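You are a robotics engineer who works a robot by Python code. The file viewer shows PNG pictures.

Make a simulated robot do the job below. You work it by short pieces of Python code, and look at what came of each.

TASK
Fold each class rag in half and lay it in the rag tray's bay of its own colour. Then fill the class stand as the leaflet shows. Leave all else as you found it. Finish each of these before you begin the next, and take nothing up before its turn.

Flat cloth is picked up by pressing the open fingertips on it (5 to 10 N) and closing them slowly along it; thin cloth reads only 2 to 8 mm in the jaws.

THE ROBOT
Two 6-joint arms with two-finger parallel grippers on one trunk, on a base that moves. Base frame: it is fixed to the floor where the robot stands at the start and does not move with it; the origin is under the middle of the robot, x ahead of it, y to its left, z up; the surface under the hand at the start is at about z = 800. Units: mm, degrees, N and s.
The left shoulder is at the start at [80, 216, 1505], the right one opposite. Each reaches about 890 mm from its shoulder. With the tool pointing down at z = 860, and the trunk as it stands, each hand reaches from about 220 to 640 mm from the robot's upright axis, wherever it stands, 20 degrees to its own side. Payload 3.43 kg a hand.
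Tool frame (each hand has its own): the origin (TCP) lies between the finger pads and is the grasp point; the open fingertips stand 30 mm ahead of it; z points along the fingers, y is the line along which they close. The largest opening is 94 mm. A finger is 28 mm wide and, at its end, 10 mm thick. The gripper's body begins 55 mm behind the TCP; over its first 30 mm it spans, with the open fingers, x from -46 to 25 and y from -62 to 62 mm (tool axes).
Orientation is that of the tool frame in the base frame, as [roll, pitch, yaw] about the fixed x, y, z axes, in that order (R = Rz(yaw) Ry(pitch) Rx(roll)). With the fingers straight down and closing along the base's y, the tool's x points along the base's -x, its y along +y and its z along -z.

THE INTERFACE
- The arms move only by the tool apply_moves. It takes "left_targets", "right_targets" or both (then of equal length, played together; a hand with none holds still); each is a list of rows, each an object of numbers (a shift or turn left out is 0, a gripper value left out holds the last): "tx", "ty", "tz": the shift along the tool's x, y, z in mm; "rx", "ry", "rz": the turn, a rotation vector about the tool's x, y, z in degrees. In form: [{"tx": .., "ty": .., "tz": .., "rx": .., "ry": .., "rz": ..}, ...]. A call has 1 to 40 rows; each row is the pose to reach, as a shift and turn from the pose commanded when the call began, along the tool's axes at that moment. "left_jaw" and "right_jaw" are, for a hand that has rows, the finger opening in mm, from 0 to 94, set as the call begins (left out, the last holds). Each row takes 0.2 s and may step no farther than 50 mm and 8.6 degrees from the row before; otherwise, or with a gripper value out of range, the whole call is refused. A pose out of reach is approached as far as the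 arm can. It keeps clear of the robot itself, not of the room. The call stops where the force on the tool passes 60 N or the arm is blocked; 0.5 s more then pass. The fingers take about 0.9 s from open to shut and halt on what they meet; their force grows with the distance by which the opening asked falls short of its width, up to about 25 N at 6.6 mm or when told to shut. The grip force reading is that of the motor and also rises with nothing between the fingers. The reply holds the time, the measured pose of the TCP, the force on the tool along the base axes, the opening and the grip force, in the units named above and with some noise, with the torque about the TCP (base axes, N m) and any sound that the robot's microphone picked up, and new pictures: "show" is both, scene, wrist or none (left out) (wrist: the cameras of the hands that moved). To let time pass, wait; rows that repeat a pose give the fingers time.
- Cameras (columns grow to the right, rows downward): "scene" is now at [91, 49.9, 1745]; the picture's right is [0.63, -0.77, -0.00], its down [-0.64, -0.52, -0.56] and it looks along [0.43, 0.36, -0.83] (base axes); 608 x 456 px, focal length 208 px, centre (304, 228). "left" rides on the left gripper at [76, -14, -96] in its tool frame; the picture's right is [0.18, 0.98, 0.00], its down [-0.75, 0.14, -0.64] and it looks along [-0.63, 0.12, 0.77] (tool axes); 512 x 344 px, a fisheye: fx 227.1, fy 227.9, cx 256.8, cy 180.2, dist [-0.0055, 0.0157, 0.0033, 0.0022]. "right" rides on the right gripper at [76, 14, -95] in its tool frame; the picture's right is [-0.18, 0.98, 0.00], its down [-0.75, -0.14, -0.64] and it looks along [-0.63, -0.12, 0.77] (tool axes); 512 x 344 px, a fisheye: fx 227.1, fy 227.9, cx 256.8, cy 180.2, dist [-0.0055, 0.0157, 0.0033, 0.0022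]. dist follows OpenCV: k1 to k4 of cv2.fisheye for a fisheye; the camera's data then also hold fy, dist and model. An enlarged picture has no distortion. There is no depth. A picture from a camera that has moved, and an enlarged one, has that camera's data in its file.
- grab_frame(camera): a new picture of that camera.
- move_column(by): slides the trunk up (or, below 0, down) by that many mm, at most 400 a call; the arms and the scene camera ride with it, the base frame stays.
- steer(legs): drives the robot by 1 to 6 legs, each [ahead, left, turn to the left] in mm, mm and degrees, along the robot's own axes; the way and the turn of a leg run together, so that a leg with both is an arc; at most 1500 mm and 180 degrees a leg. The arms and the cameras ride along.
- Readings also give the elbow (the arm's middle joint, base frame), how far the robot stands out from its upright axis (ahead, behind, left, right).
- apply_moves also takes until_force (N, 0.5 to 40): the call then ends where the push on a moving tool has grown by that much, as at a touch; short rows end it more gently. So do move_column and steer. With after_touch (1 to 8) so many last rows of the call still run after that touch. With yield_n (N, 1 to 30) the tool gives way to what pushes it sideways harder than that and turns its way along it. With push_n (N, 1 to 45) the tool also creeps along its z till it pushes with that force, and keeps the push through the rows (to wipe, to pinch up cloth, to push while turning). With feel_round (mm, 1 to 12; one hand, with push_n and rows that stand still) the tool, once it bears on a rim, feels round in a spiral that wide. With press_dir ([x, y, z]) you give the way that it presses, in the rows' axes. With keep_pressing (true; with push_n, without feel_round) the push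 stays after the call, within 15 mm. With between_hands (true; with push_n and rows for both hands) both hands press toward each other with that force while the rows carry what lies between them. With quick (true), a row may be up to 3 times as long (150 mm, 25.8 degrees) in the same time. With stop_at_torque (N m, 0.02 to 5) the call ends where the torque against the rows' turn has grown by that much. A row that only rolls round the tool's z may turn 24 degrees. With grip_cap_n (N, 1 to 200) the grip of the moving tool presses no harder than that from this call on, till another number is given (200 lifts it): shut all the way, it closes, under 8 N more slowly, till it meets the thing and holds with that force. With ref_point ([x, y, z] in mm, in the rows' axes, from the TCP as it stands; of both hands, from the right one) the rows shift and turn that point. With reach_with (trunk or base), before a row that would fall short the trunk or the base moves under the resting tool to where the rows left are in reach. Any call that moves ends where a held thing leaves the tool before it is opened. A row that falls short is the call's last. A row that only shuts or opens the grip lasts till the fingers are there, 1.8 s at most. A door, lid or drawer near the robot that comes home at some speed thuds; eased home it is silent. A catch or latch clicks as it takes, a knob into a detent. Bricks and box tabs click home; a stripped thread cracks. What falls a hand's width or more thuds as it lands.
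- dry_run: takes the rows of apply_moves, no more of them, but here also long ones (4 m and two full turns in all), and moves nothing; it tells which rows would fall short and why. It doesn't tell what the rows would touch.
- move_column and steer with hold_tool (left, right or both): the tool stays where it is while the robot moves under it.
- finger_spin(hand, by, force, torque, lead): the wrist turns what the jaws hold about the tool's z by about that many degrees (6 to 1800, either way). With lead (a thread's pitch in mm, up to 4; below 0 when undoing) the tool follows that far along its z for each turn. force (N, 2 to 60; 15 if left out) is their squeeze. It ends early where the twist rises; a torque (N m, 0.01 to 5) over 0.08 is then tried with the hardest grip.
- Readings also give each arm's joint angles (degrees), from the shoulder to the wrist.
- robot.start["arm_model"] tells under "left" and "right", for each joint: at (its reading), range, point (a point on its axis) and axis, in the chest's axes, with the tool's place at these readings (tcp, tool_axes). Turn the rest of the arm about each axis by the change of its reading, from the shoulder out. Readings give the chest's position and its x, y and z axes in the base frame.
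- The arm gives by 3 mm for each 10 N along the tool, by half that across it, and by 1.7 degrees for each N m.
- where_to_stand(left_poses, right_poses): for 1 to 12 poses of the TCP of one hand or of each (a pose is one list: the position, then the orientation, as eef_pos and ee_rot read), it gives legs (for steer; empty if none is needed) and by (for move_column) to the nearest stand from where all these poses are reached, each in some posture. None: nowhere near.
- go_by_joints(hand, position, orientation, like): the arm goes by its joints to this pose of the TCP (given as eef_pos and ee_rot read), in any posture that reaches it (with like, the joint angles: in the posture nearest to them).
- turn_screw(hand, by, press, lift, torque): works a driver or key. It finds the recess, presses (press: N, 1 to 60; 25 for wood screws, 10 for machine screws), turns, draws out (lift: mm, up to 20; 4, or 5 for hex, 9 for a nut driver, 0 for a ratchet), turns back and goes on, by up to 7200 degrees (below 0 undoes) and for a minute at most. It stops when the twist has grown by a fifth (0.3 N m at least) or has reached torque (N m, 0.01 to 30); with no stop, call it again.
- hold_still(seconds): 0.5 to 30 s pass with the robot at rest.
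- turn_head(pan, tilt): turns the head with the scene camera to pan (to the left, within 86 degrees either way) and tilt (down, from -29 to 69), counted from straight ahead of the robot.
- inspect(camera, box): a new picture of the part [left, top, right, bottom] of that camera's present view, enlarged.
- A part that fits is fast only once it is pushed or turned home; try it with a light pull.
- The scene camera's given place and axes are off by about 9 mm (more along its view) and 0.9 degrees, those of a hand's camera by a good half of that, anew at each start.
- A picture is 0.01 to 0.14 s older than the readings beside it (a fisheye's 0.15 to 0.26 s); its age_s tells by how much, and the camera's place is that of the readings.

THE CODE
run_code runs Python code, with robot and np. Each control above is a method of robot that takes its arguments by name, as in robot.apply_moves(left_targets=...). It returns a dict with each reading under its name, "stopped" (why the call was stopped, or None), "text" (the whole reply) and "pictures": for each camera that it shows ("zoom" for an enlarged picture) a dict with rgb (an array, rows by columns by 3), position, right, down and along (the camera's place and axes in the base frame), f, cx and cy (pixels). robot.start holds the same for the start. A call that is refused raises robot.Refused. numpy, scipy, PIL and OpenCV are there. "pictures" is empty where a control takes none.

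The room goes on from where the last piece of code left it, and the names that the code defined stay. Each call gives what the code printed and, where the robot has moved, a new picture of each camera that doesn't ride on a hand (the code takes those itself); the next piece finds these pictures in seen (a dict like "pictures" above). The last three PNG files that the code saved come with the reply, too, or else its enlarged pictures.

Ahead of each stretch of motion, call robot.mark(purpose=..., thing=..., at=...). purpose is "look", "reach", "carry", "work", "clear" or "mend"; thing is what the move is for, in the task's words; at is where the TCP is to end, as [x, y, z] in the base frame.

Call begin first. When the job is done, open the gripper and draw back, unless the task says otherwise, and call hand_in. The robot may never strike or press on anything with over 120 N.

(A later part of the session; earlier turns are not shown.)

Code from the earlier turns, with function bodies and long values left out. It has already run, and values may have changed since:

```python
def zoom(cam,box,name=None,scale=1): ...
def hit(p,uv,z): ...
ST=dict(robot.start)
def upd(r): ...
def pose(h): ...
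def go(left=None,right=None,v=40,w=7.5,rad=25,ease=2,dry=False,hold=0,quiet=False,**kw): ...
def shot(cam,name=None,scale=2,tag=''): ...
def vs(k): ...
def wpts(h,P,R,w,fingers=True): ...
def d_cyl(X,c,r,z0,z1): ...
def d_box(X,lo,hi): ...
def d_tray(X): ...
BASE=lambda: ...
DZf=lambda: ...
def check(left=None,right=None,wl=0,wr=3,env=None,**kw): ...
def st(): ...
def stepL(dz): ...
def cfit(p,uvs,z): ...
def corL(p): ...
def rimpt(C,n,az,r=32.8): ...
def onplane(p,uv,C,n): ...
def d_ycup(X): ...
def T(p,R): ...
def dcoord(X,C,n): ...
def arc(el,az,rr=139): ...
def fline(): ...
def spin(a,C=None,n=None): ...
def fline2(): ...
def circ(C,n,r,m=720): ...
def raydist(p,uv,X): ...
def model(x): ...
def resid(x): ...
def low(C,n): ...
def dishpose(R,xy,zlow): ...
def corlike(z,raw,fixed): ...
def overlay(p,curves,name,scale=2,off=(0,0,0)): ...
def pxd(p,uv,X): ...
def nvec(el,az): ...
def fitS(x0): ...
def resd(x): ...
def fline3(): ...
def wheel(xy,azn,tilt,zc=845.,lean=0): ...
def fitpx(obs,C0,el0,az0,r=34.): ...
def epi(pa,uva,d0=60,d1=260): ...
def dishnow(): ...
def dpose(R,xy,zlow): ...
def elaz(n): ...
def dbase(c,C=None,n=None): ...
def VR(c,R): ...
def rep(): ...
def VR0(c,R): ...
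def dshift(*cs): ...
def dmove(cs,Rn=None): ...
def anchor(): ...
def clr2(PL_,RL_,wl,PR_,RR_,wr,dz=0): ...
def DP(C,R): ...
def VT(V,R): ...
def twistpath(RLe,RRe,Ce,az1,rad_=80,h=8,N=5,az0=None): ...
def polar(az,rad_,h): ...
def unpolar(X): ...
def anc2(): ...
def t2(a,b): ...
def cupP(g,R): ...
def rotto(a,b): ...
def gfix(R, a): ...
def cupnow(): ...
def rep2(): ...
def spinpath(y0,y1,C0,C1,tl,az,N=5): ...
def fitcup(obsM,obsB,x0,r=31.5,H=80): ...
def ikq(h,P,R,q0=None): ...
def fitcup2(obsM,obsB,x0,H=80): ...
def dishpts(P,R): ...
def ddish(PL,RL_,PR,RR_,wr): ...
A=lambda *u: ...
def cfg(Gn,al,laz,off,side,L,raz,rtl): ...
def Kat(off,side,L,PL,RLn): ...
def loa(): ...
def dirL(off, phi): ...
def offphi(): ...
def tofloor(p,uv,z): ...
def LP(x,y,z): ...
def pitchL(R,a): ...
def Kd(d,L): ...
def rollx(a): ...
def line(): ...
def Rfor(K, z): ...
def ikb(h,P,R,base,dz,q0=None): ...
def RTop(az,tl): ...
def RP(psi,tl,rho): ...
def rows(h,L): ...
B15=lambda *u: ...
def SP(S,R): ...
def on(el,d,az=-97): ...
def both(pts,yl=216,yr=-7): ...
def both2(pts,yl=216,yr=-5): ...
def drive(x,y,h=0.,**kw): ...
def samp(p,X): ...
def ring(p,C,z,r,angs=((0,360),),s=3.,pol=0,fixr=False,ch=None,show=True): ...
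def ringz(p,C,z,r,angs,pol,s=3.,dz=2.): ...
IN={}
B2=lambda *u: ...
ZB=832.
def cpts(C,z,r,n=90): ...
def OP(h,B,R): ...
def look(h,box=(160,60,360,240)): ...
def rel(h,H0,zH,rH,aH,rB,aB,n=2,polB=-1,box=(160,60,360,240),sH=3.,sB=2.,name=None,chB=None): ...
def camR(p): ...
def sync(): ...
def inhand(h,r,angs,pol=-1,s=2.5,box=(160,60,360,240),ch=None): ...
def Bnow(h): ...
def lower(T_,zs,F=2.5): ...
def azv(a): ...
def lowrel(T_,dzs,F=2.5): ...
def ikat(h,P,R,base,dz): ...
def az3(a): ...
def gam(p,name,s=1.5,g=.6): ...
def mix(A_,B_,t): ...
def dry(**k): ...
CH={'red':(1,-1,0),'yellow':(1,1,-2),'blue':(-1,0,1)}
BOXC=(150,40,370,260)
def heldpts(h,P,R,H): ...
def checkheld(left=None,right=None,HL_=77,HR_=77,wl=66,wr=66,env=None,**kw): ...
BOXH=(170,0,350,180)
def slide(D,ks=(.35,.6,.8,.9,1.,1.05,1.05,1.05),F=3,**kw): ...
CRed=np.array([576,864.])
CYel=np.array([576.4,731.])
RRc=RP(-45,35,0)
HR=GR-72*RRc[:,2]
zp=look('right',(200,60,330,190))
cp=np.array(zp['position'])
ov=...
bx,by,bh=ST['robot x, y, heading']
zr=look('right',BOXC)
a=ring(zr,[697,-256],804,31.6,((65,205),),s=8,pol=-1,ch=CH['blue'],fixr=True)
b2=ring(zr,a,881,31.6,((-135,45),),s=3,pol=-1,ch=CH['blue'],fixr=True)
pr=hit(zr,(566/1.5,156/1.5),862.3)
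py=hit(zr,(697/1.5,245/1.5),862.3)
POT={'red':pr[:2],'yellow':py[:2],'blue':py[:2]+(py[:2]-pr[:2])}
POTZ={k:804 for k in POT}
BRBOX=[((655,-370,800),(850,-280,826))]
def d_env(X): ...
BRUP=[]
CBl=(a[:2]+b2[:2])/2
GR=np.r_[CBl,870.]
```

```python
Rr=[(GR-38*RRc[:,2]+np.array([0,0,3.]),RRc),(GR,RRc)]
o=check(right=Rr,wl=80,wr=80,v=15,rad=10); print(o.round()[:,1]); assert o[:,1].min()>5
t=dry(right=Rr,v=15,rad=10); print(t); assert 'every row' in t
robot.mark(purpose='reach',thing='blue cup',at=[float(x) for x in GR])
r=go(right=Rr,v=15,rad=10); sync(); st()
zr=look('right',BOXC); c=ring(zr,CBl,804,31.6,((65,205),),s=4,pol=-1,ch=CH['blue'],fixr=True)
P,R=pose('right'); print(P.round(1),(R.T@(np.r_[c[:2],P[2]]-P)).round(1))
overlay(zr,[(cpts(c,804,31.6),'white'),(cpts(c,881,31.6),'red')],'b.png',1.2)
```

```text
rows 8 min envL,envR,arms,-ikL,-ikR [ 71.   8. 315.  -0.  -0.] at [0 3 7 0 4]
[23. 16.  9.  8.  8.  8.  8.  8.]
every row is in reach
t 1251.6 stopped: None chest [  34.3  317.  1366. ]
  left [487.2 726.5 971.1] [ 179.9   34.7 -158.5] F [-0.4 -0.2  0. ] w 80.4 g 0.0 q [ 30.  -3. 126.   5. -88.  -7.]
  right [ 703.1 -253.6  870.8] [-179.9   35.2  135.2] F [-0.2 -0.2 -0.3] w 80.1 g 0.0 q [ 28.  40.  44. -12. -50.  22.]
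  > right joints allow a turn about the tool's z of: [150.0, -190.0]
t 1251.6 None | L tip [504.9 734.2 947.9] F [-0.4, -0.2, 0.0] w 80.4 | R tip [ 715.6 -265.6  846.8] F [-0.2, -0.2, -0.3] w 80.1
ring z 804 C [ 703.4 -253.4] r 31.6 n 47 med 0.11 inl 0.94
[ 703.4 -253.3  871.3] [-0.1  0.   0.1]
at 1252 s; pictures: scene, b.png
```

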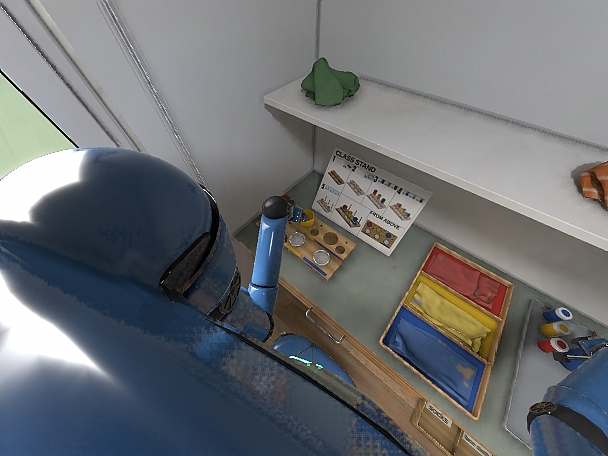

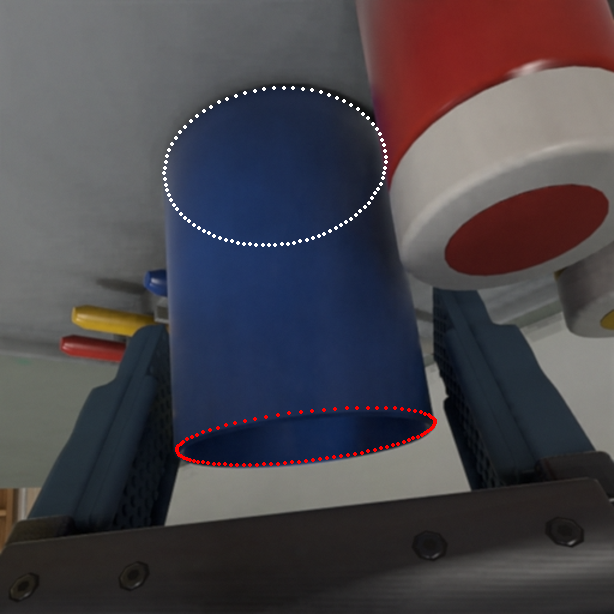

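```python
r=upd(robot.apply_moves(right_targets=[{}],right_jaw=0,grip_cap_n=14)); sync(); st()
h='right'; an=((65,205),)
z=look(h,BOXC); P,R=pose(h); a=ring(z,P[:2],804,31.6,an,s=4,pol=-1,ch=CH['blue'],fixr=True)
IN[h]=(R.T@(np.r_[a[:2],804]-P),R.T@np.array([0,0,1.]),31.6); inhand(h,31.6,an,ch=CH['blue'],box=BOXC)
CBl=np.array([9999,9999.]); B=Bnow(h)
RRp=RP(45,35,0)
Rr=[OP(h,B+[-1,0,30],RRc),OP(h,[680,-240,880],RP(-42,35,0)),OP(h,[620,-60,878],RP(-22,35,0)),OP(h,[590,250,870],RP(14,35,0)),OP(h,[570,540,864],RP(42,35,0)),OP(h,[574,595,851],RRp)]
o=check(right=Rr,wl=80,wr=66,v=42,rad=40); print(o.round()[:,1:3].T)
o2=checkheld(right=Rr,HL_=0,wl=80,v=42,rad=40); print(o2[:,1].round())
print(dry(right=Rr,v=42,rad=40))
```

```text
t 1252.8 None | L tip [503.3 732.5 946.6] F [0.7, 0.1, 0.6] w 80.4 | R tip [ 715.8 -266.6  847.7] F [-0.4, 0.2, 0.4] w 66.1
ring z 804 C [ 704.1 -255.3] r 31.6 n 47 med 0.1 inl 0.94
ring z 805.336511913902 C [ 703.4 -254.4] r 31.66 n 47 med 0.19 inl 0.94
right in hand [38.6  0.  54.7] was [38.5 -0.2 56.4]
rows 24 min envL,envR,arms,-ikL,-ikR [71. 18. 44. -0. -0.] at [ 0  0 23  0  2]
[[ 18.  31.  44.  51.  64.  76.  86.  86.  85.  84.  82.  81.  80.  79.  62.  57.  40.  34.  35.  37.  38.  38.  36.  35.]
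 [315. 315. 315. 315. 315. 315. 315. 315. 315. 315. 315. 315. 314. 308. 301. 289. 268. 229. 190. 152. 115.  80.  56.  44.]]
held: envL,envR,L-Rhand,R-Lhand [999.  -5. 999.  76.] [ 0  0  0 23]
[-5. 12.  9. 16. 17. 44. 52. 51. 50. 49. 48. 47. 46. 45. 44. 49. 45. 48. 50. 31. 30. 26. 20. 17.]
every row is in reach
at 1253 s; pictures: scene, 2668_zoom.png, 2669_zoom.png
```

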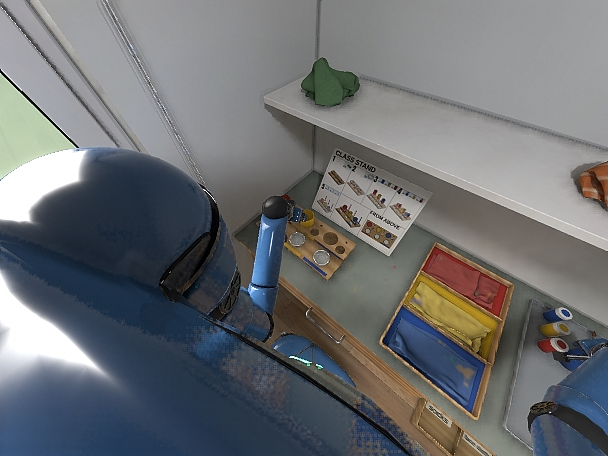

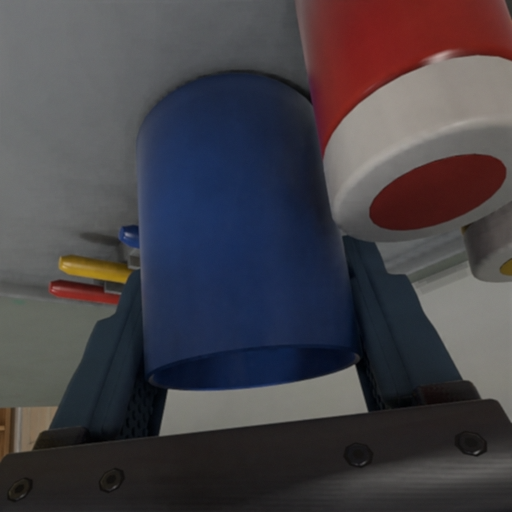

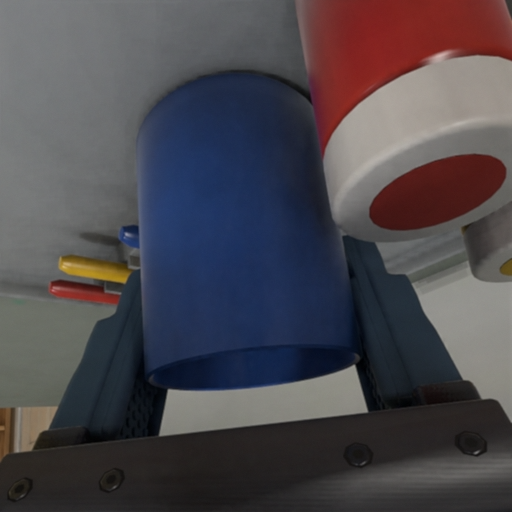

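```python
Rr=[OP(h,B+[-2,-1,35],RRc),OP(h,[685,-254,888],RP(-43,35,0)),OP(h,[620,-60,878],RP(-22,35,0)),OP(h,[590,250,870],RP(14,35,0)),OP(h,[570,540,866],RP(42,35,0)),OP(h,[574,595,852],RRp)]
o=check(right=Rr,wl=80,wr=66,v=42,rad=35); o2=checkheld(right=Rr,HL_=0,wl=80,v=42,rad=35); print(o2[:,1].round()); assert o[:,:3].min()>12 and o2[1:,1].min()>10
t=dry(right=Rr,v=42,rad=35); assert 'every row' in t
robot.mark(purpose='carry',thing='blue cup',at=[float(x) for x in Rr[-1][0]])
go(right=Rr,v=42,rad=35); sync(); st()
dR=rel('right',[574,595],ZB+2,33,((155,295),),31.6,((155,295),),n=1,box=BOXH,sH=7,chB=CH['blue'])
```

```text
rows 25 min envL,envR,arms,-ikL,-ikR [71. 18. 44. -0. -0.] at [ 0  0 24  0  1]
held: envL,envR,L-Rhand,R-Lhand [999.  -6. 999.  76.] [ 0  0  0 24]
[-6. 17. 19. 23. 21. 28. 56. 52. 51. 50. 49. 48. 47. 46. 45. 44. 49. 45. 48. 49. 33. 32. 27. 21. 18.]
t 1258.8 stopped: None chest [  35.2  317.  1364.9]
  left [487.2 726.7 970.9] [-180.    34.7 -158.5] F [ 1.   0.4 -0.4] w 80.4 g 0.1 q [ 30.  -3. 126.   5. -88.  -7.]
  right [572.4 598.4 919. ] [ 180.    34.9 -135.2] F [ 0.2 -0.2 -0.7] w 66.0 g 15.0 q [-48.  35.  61.  -2. -61.   3.]
  > right joints allow a turn about the tool's z of: [170.0, -170.0]
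t 1258.8 None | L tip [503.4 732.7 946.4] F [1.0, 0.4, -0.4] w 80.4 | R tip [586.8 608.  893.6] F [0.2, -0.2, -0.7] w 66.0
right offset [[1.45, 0.39]] hole [575.9 596. ] held [574.5 595.6] B [574.4 595.6 851.3] camz [951.9]
at 1259 s; pictures: scene, right.png
```

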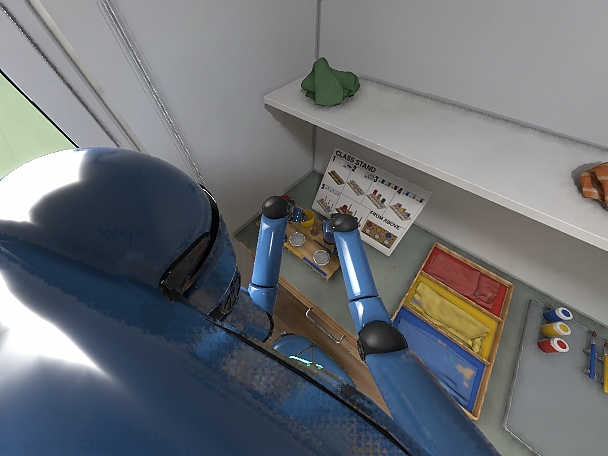

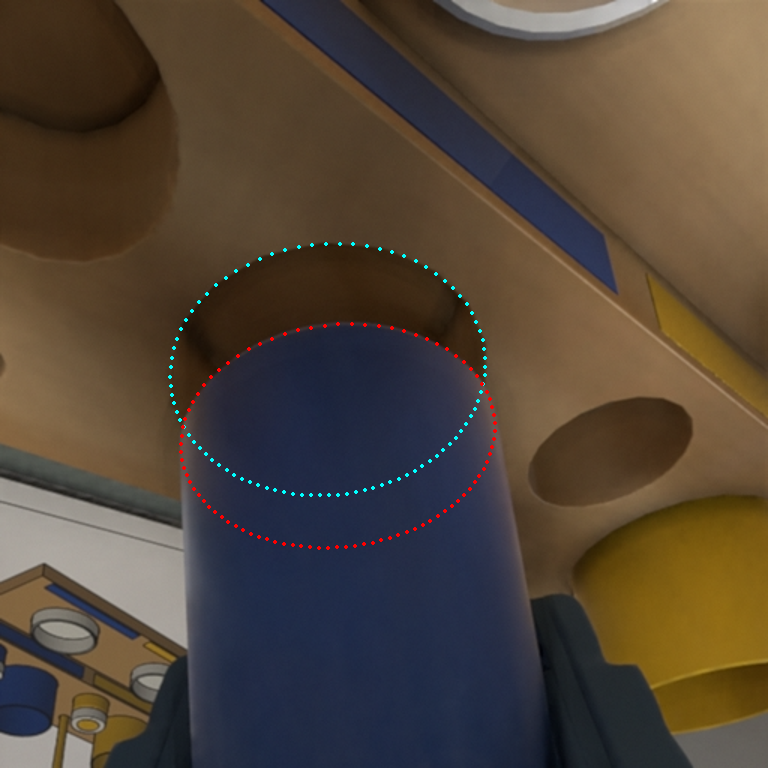

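```python
def rel2(h,C,rB,dr,anH,anB,ch,box,zH=None,sH=3,polB=-1):
    z=look(h,box); B=Bnow(h); zH=zH or ZB+2
    c=ring(z,B,B[2],rB,anB,s=1.5,pol=polB,ch=ch,fixr=True,show=False)
    a=ring(z,C,zH,rB+dr,anH,s=sH,pol=1,show=False); cp=np.array(z['position']); print('r at zH',a.round(2))
    for i in range(2):
        k=(rB+dr)/a[2]; zH=cp[2]-(cp[2]-zH)*k; a=ring(z,cp[:2]+(a[:2]-cp[:2])*k,zH,rB+dr,anH,s=1.2,pol=1,show=False)
    print(h,'offset',(a-c)[:2].round(2),'zH',round(zH,1),'B',B.round(1))
    overlay(z,[(cpts(a,zH,rB+dr),'cyan'),(cpts(c,B[2],rB),'red')],h+'.png',1.2); return (a-c)[:2],zH
d,zH=rel2('right',[576,596],31.6,.9,((145,305),),((155,295),),CH['blue'],BOXH)
```

```text
r at zH [576.2 596.1  33.2]
right offset [-0.4 -1.1] zH 836.5 B [574.4 595.6 851.3]
at 1259 s; pictures: right.png
```

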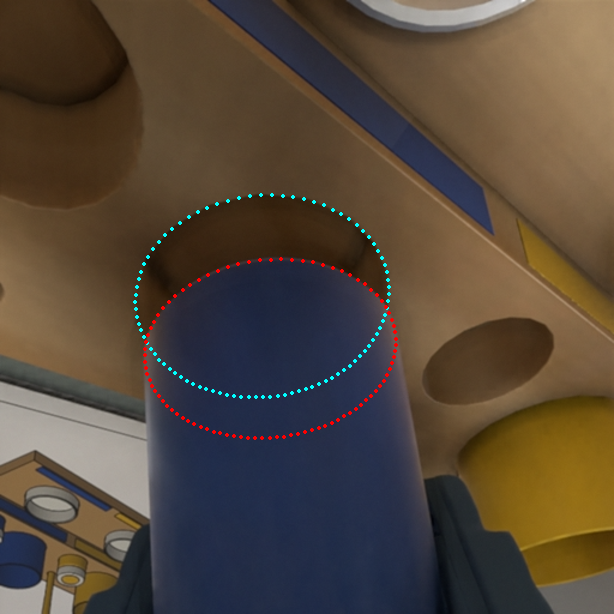

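```python
robot.mark(purpose='carry',thing='blue cup',at=[572.,597.,875.])
lower({'right':(-0.2,-1.1)},[845,839,834,829,824,818,812,807,803],F=2.5)
gam(zoom('right',list(BOXH)),'b.png',1.5,.7)
```

```text
stopped in row 5 (right hand): the force on the tool changed by as much as was asked; the commanded pose now lies on the row's line, as far along as the tool got [('right', array([576.3, 595.7, 833. ]), [-1.2, 0.1, 0.4])]
at 1260 s; pictures: scene, b.png
```

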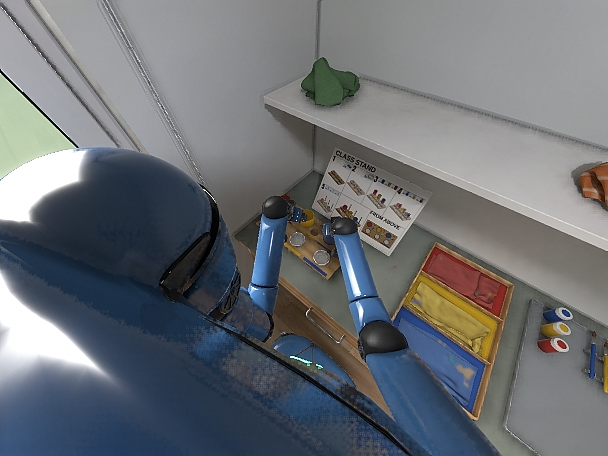

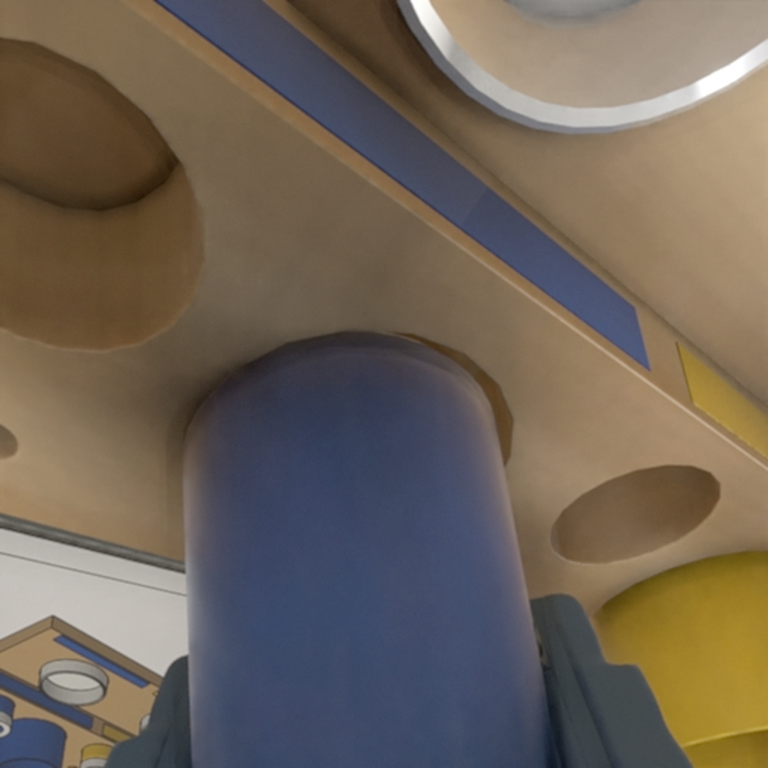

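```python
robot.mark(purpose='work',thing='blue cup',at=[572.,598.,875.])
slide({'right':tuple(1.2*azv(140))},ks=(.5,.8,1)+(1,)*11,F=4)
gam(zoom('right',[150,30,370,250]),'b.png',1.2,.7)
```

```text
None [('right', array([575.7, 594.6, 832.5]), [-0.6, -0.2, 3.3], [-0.08, -0.01, -0.04])]
at 1264 s; pictures: scene, b.png
```

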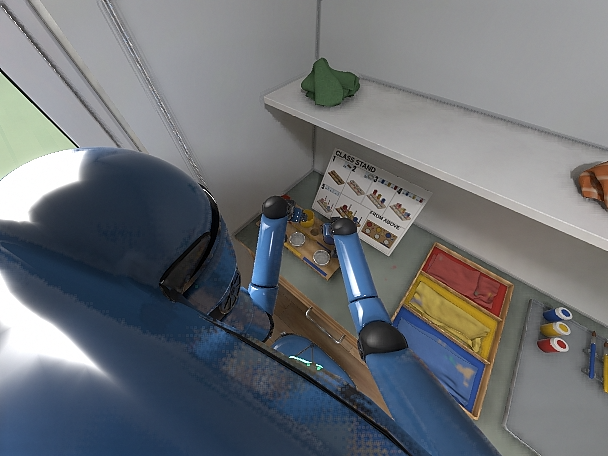

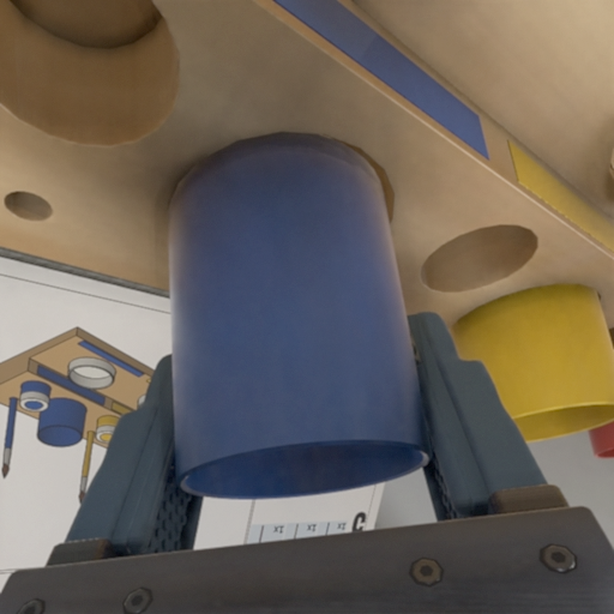

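```python
z=look('right',(200,55,310,165)); gam(z,'b.png',2,.7); B=Bnow('right')
c=ring(z,B,B[2],31.6,((155,295),),s=1.,pol=-1,ch=CH['blue'],fixr=True)
a=ring(z,B[:2]+1.5*azv(135),B[2]+2,32.5,((120,200),),s=2,pol=1,fixr=True)
overlay(z,[(cpts(B,B[2],31.6),'red')],'a.png',2)
```

```text
ring z 832.4671928901264 C [577.  595.7] r 31.6 n 46 med 0.29 inl 0.74
ring z 834.4671928901264 C [575.4 597.1] r 32.5 n 26 med 0.1 inl 0.96
at 1264 s; pictures: b.png, a.png
```

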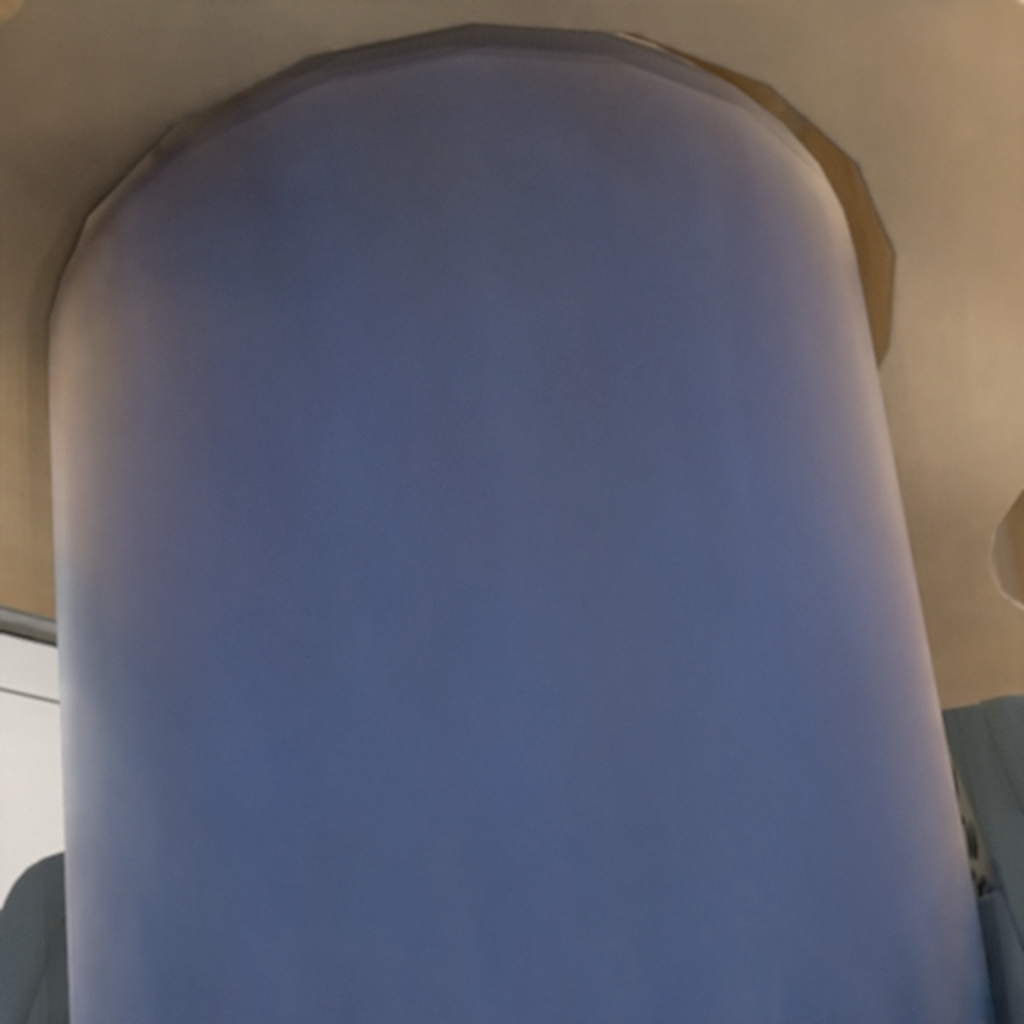

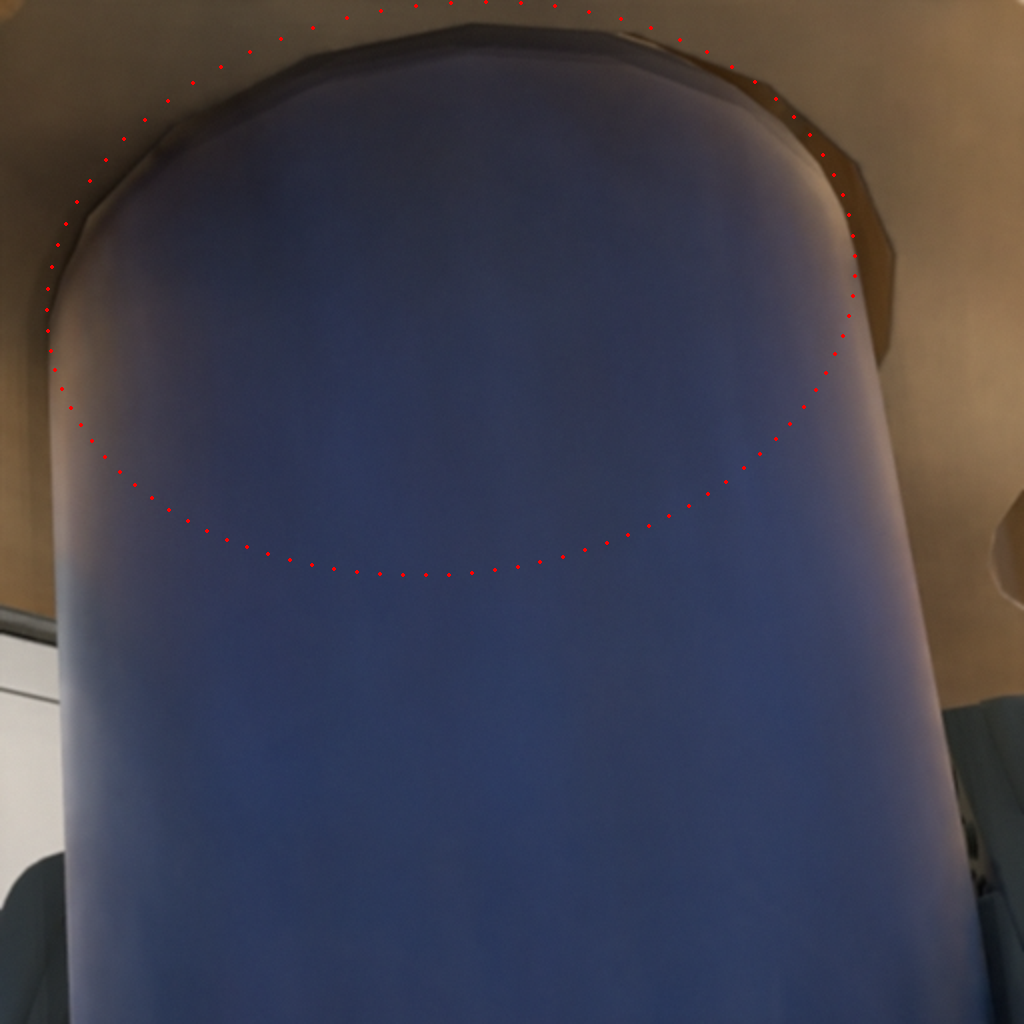

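```python
slide({'right':tuple(1.7*azv(130))},ks=(.3,.6,.8,1,1,1,1),F=3)
gam(zoom('right',[150,30,370,250]),'b.png',1.2,.7)
```

```text
None [('right', array([573.8, 597.5, 831.7]), [-0.2, 1.1, -0.3], [-0.01, 0.01, 0.0])]
at 1265 s; pictures: scene, b.png
```

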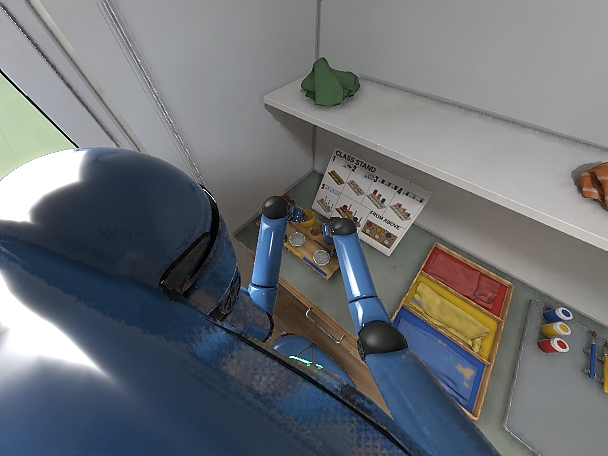

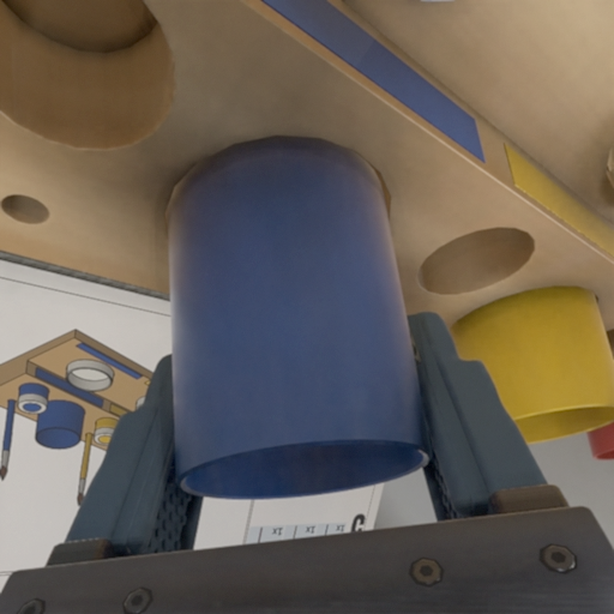

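```python
lowrel({'right':(0,0)},[-4,-9,-14,-19,-23,-26,-29],F=3); sync(); print(Bnow('right'))
gam(zoom('right',[150,30,370,250]),'b.png',1.2,.7)
```

```text
stopped in row 7 (right hand): the force on the tool changed by as much as was asked; the commanded pose now lies on the row's line, as far along as the tool got [('right', array([574. , 596.8, 807.1]), [-0.3, -0.1, 0.3])]
[574.6 597.3 806.6]
at 1267 s; pictures: scene, b.png
```

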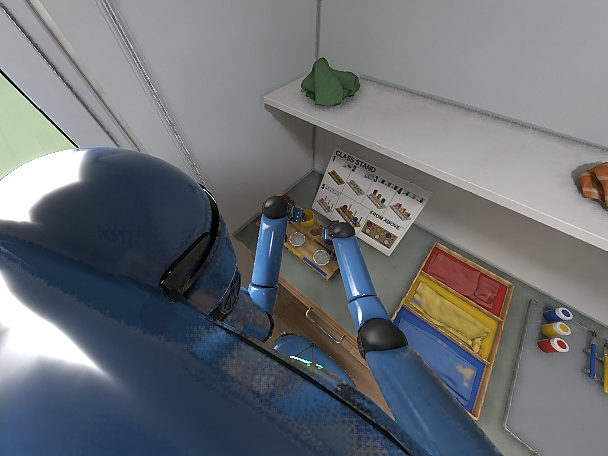

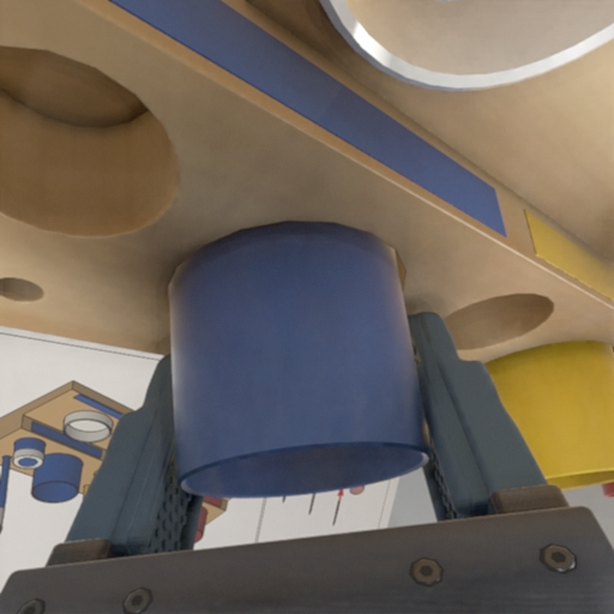

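```python
CBl=np.array([574.3,597.])
def potpose(C,z0,psi,tl,back=10.,low=31.):
    R=RP(psi,tl,0); t=np.radians(tl)
    tipc=np.r_[np.array(C[:2])+back*azv(psi),z0+low+14*np.sin(t)]
    return tipc-30*R[:,2],R
dz=DZf()
for bx,by in ((48,-50),(48,-80)):
    b=(bx,by,0); print(b,'L red',ikat('left',*potpose(POT['red'],804,-30,25),b,dz),'R yel',ikat('right',*potpose(POT['yellow'],804,5,25),b,dz))
for by in (420,450):
    b=(48,by,0)
    for z0 in (807,860): print(b,z0,'L',ikat('left',*potpose((557,800),z0,90,25),b,dz),'R',ikat('right',*potpose((555,665),z0,90,25),b,dz))
b=(50,200,0); print('blue',ikat('right',*potpose(POT['blue'],804,-14,45),b,dz),ikat('right',*potpose((553,529),807,55,45),b,dz))
for back in (6,8,10,12):
  for h,C in (('left',(557,800)),('right',(555,665))):
    X=wpts(h,*potpose(C,807,90,25,back),46); print(back,h,[round(d_cyl(X,c,32.5,800,885),1) for c in (CBl,CYel,CRed)],round(X[:,2].min(),1))
```

```text
(48, -50, 0) L red ([-32.0, 42.0, 43.0, -1.0, -60.0, 2.0], 0.0) R yel ([-7.0, 33.0, 59.0, -1.0, -67.0, 3.0], 0.0)
(48, -80, 0) L red ([-29.0, 37.0, 51.0, 0.0, -63.0, -1.0], 0.0) R yel ([-10.0, 34.0, 57.0, -3.0, -66.0, 6.0], 0.0)
(48, 420, 0) 807 L ([10.0, 13.0, 90.0, -25.0, -98.0, 75.0], 0.0) R ([-41.0, 37.0, 52.0, 19.0, -73.0, -52.0], 0.0)
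(48, 420, 0) 860 L ([10.0, 15.0, 98.0, -26.0, -106.0, 72.0], 0.0) R ([-41.0, 37.0, 62.0, 19.0, -82.0, -49.0], 0.0)
(48, 450, 0) 807 L ([6.0, 12.0, 91.0, -25.0, -100.0, 79.0], 0.0) R ([-39.0, 33.0, 59.0, 20.0, -77.0, -53.0], 0.0)
(48, 450, 0) 860 L ([6.0, 14.0, 98.0, -26.0, -108.0, 75.0], 0.0) R ([-39.0, 33.0, 69.0, 19.0, -86.0, -50.0], 0.0)
blue ([14.0, 36.0, 45.0, 0.0, -36.0, -0.0], 0.0) ([-51.0, 31.0, 54.0, 4.0, -41.0, -6.0], 0.0)
6 left [np.float64(48.7), np.float64(6.5), np.float64(13.0)] 838.0
6 right [np.float64(5.8), np.float64(14.8), np.float64(147.8)] 838.0
8 left [np.float64(50.5), np.float64(8.2), np.float64(11.0)] 838.0
8 right [np.float64(7.3), np.float64(12.8), np.float64(145.8)] 838.0
10 left [np.float64(52.4), np.float64(9.9), np.float64(9.0)] 838.0
10 right [np.float64(9.0), np.float64(10.8), np.float64(143.8)] 838.0
12 left [np.float64(54.2), np.float64(11.8), np.float64(7.0)] 838.0
12 right [np.float64(10.8), np.float64(8.8), np.float64(141.8)] 838.0
at 1267 s; pictures: none, as the robot has not moved
```

```python
bx,by,bh=ST['robot x, y, heading']; cx,cy,cz=ST['chest position']; TB=np.array([48,-60.]); sh=np.r_[np.array([cx,cy])-TB,0]; print(sh)
GL,RLc=potpose(POT['red'],804,-30,25); GR,RRc=potpose(POT['yellow'],804,5,25)
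HL=GL-62*RLc[:,2]+np.array([0,0,6.]); WR=np.array([655,-350,950.])
PR,RR_=pose('right'); PL,RL_=pose('left')
Rr=[(PR+np.array([-6,-6,30.]),RR_),(PR+np.array([-32,-45,82.]),RR_),(np.array([580,330,955.]),RP(26,30,0)),(np.array([630,100,952.]),RP(12,26,0)),(WR+sh,RRc)]
L=[(PL,RL_),(PL+np.array([0,-15,0.]),RL_),(np.array([520,560,965.]),RP(4,32,0)),(np.array([600,330,945.]),RP(-18,27,0)),(HL+sh,RLc)]
o=check(left=L,right=Rr,wl=80,wr=80,v=42,rad=40); print(o.round()[:,:3].T)
t=dry(left=L,right=Rr,v=42,rad=40); print(t)
```

```text
[-13.  376.8   0. ]
rows 19 min envL,envR,arms,-ikL,-ikR [12.  6. 45. -0. -0.] at [15  1  0 16  1]
[[ 72.  72.  75.  72.  60.  56.  56.  58.  49.  46.  59.  63.  46.  30.  12.  12.  34.  49.  57.]
 [  8.   6.  27.  47.  53.  47.  42.  38.  55.  62.  67.  91.  94.  93.  93.  92.  91.  91.  91.]
 [ 45.  47.  49.  58.  70.  83.  95. 108. 115. 116. 115. 115. 115. 114. 107.  92.  76.  66.  62.]]
every row is in reach
at 1267 s; pictures: scene
```

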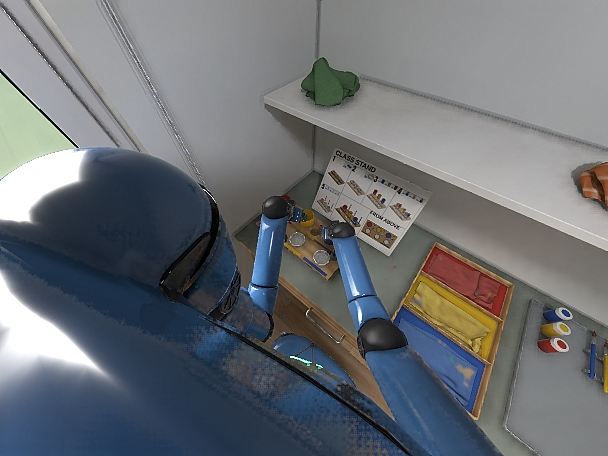

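```python
L[3]=(np.array([572,305,945.]),RP(-18,27,0))
o=check(left=L,right=Rr,wl=80,wr=80,v=42,rad=40); assert o[3:,:3].min()>25
t=dry(left=L,right=Rr,v=42,rad=40); assert 'every row' in t
robot.mark(purpose='clear',thing='blue cup',at=[float(x) for x in Rr[1][0]])
upd(robot.apply_moves(right_targets=[{}],right_jaw=80))
robot.mark(purpose='reach',thing='red paint pot',at=[float(x) for x in HL])
go(left=L,right=Rr,v=42,rad=40,left_jaw=58); sync(); st()
zoom('scene',[270,170,380,290],'a.png',1.5)
print(pose('left')[0]-L[-1][0],pose('right')[0]-Rr[-1][0])
```

```text
rows 19 min envL,envR,arms,-ikL,-ikR [31.  6. 45. -0. -0.] at [15  1  0 16 18]
t 1273.1 stopped: None chest [  35.1  316.7 1364.9]
  left [661.6 205.6 931.5] [179.9  25.  149.9] F [-1.  -0.1 -0.2] w 58.5 g 0.2 q [-31.  34.  69.  -0. -78.   1.]
  right [645.5  27.9 947.9] [ 179.8   25.2 -174.5] F [-0.1  0.1 -0.2] w 80.2 g 0.1 q [ 11.  18.  97.   7. -91. -14.]
  > left joints allow a turn about the tool's z of: [170.0, -170.0]
  > right joints allow a turn about the tool's z of: [180.0, -150.0]
t 1273.1 None | L tip [672.9 199.8 904.5] F [-1.0, -0.1, -0.2] w 58.5 | R tip [657.   28.6 920.8] F [-0.1, 0.1, -0.2] w 80.2
[1.6 2.3 1.3] [ 2.2  0.5 -2.1]
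at 1273 s; pictures: scene, a.png
```

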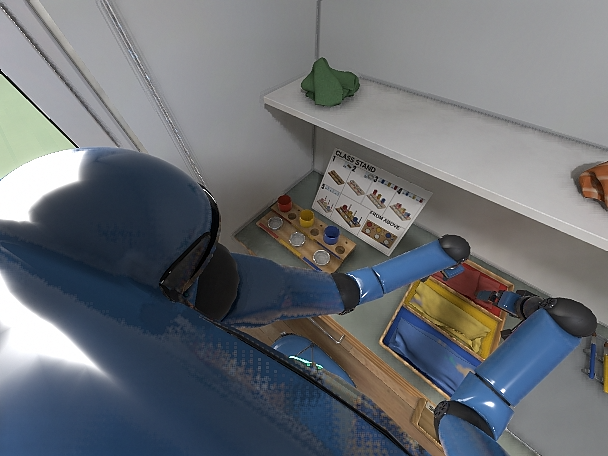

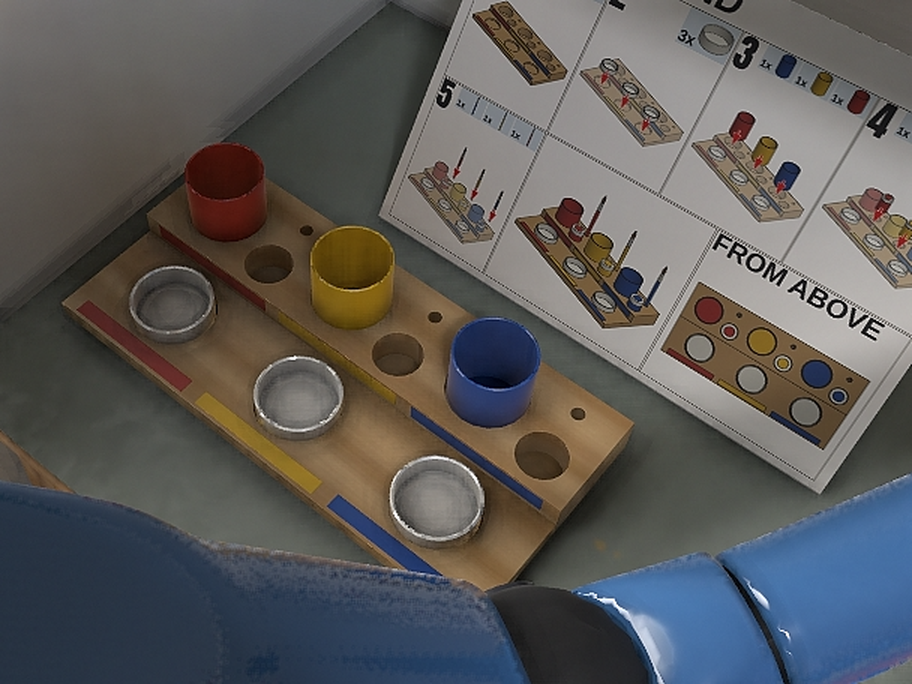

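```python
robot.mark(purpose='reach',thing='red paint pot',at=[float(x) for x in HL])
drive(bx+11,by-sh[1],0); sync(); st()
zl=look('left',(170,40,350,220))
def potfit(z,C,col,psi,z0=804,s=6): 
    return ring(z,C,z0,17.6,((psi+180-65,psi+180+65),),s=s,pol=-1,ch=CH[col],fixr=True)
a=potfit(zl,POT['red'],'red',-30); 
overlay(zl,[(cpts(a,804,17.6),'white'),(cpts(a,862,18.5),'cyan')],'a.png',1.5); shot('right','b.png',2)
```

```text
base [48.9, -59.9, -0.1] chest [48.3, -65.6, 1364.0] stopped None t 1276.3 stands out [668.0, 377.0, 372.0, 367.0]
t 1276.3 None | L tip [ 684.3 -182.7  904.8] F [-0.2, 0.8, 0.0] w 58.5 | R tip [ 670. -352.  921.] F [0.0, -0.7, 0.5] w 80.2
ring z 804 C [ 694.2 -186.3] r 17.6 n 44 med 0.19 inl 0.93
at 1276 s; pictures: scene, a.png, b.png
```

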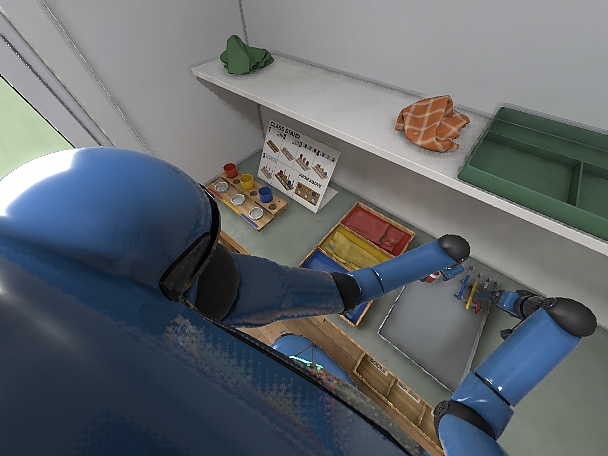

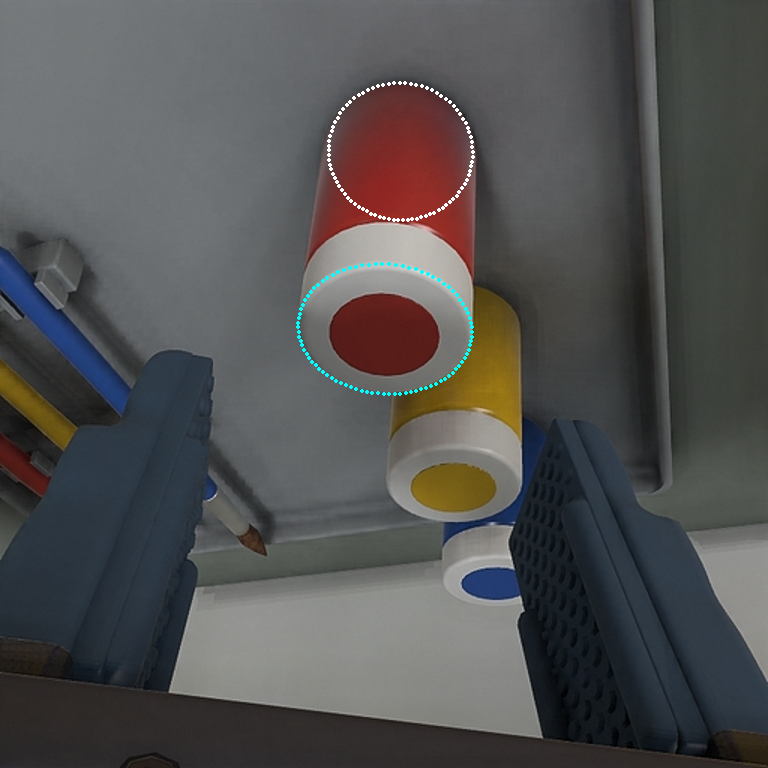

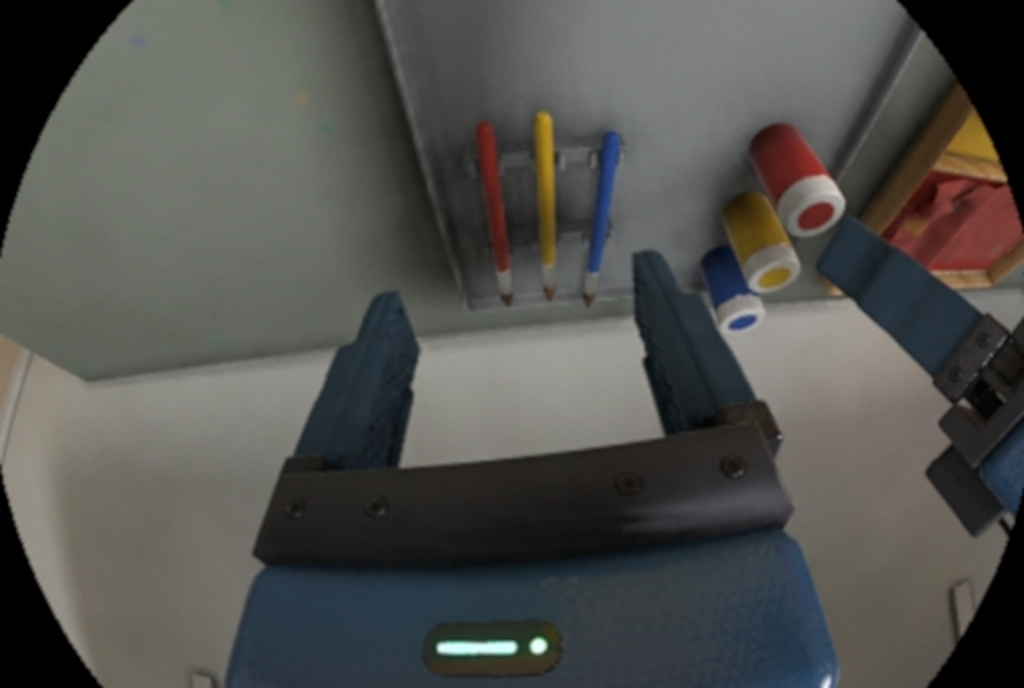

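```python
ZBR1=look('right',(215,40,335,160)); gam(ZBR1,'a.png',2,.8)
zy=look('right',(335,50,435,170)); ay=ring(zy,POT['yellow'],804,17.6,((175,290),),s=7,pol=-1,ch=CH['yellow'],fixr=True)
overlay(zy,[(cpts(ay,804,17.6),'white'),(cpts(ay,862,18.5),'cyan')],'b.png',1.2)
py=hit(zl,(453/1.5,487/1.5),862.3); pr=hit(zl,(384/1.5,334/1.5),862.3); print(pr,py)
```

```text
ring z 804 C [ 757.6 -188.4] r 17.6 n 39 med 0.12 inl 1.0
[ 693.5 -186.2  862.3] [ 752.  -186.8  862.3]
at 1276 s; pictures: a.png, b.png
```

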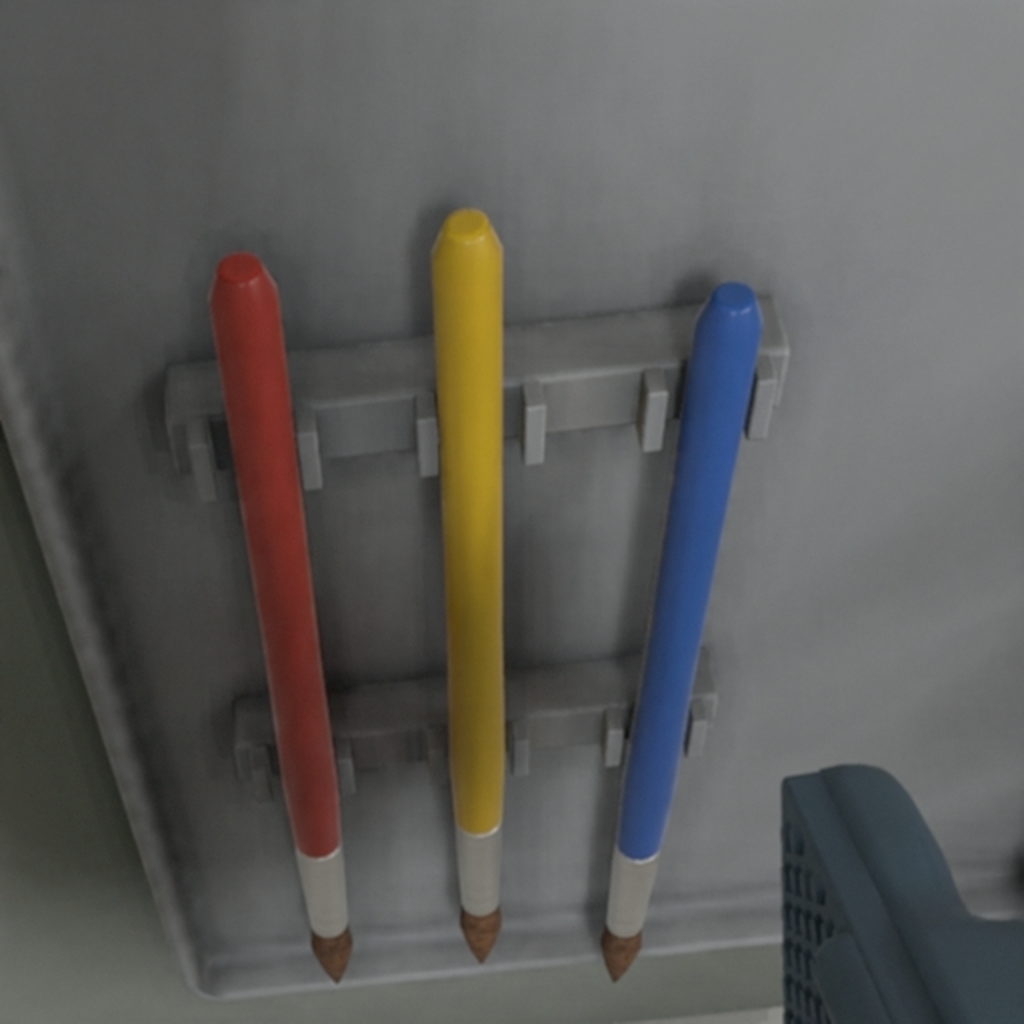

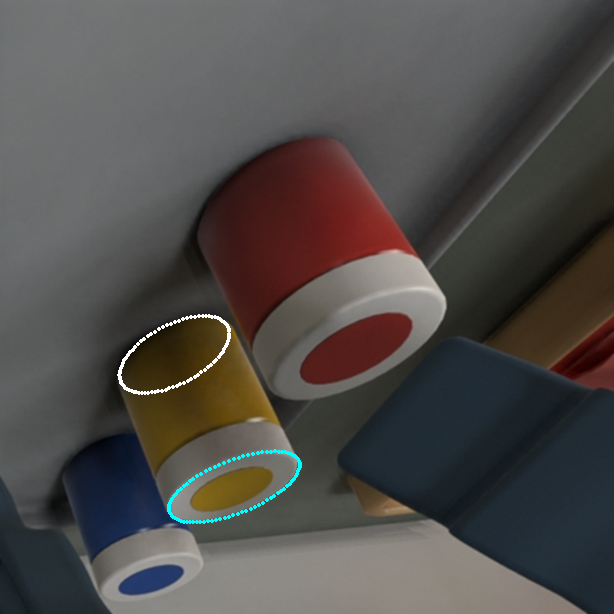

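```python
POT={'red':np.array([693.9,-186.3]),'yellow':np.array([752.5,-186.8]),'blue':np.array([811.5,-187.])}
GL,RLc=potpose(POT['red'],804,-30,25)
L=[(GL-32*RLc[:,2],RLc),(GL,RLc)]
o=check(left=L,wl=58,wr=80,v=15,rad=10); print(o.round()[:,0]); assert o[:,0].min()>5
t=dry(left=L,v=15,rad=10); assert 'every row' in t
robot.mark(purpose='reach',thing='red paint pot',at=[float(x) for x in GL])
r=go(left=L,v=15,rad=10); sync(); st()
BOXP=(170,40,350,220)
zl=look('left',BOXP); a=potfit(zl,POT['red'],'red',-30,s=4); P,R=pose('left'); print(P.round(1),GL.round(1),(R.T@(np.r_[a[:2],804]-P)).round(1),(RLc.T@(np.r_[POT['red'],804]-GL)).round(1))
overlay(zl,[(cpts(a,804,17.6),'white'),(cpts(a,862,18.5),'cyan')],'a.png',1.2)
```

```text
rows 7 min envL,envR,arms,-ikL,-ikR [ 9. 89. 59. -0. -0.] at [6 0 6 4 0]
[35. 28. 17. 10. 10. 10.  9.]
t 1278.1 stopped: None chest [  46.9  -63.5 1364.4]
  left [ 691.  -181.5  866.8] [-180.    25.   149.8] F [-0.8 -0.7  0.2] w 58.5 g 0.0 q [-31.  38.  49.  -0. -63.   1.]
  right [ 656.4 -350.5  948.6] [ 179.8   25.2 -174.5] F [ 0.7 -0.8 -0.2] w 80.2 g 0.1 q [ 11.  18.  97.   7. -91. -14.]
  > left joints allow a turn about the tool's z of: [170.0, -170.0]
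t 1278.1 None | L tip [ 701.5 -189.   840.6] F [-0.8, -0.7, 0.2] w 58.5 | R tip [ 669.8 -351.3  920.7] F [0.7, -0.8, -0.2] w 80.2
ring z 804 C [ 693.7 -182.5] r 17.6 n 44 med 0.08 inl 1.0
[ 690.5 -182.7  867.8] [ 691.6 -185.   868.1] [24.5  1.6 58.9] [24.7  0.  59.2]
at 1278 s; pictures: scene, a.png
```

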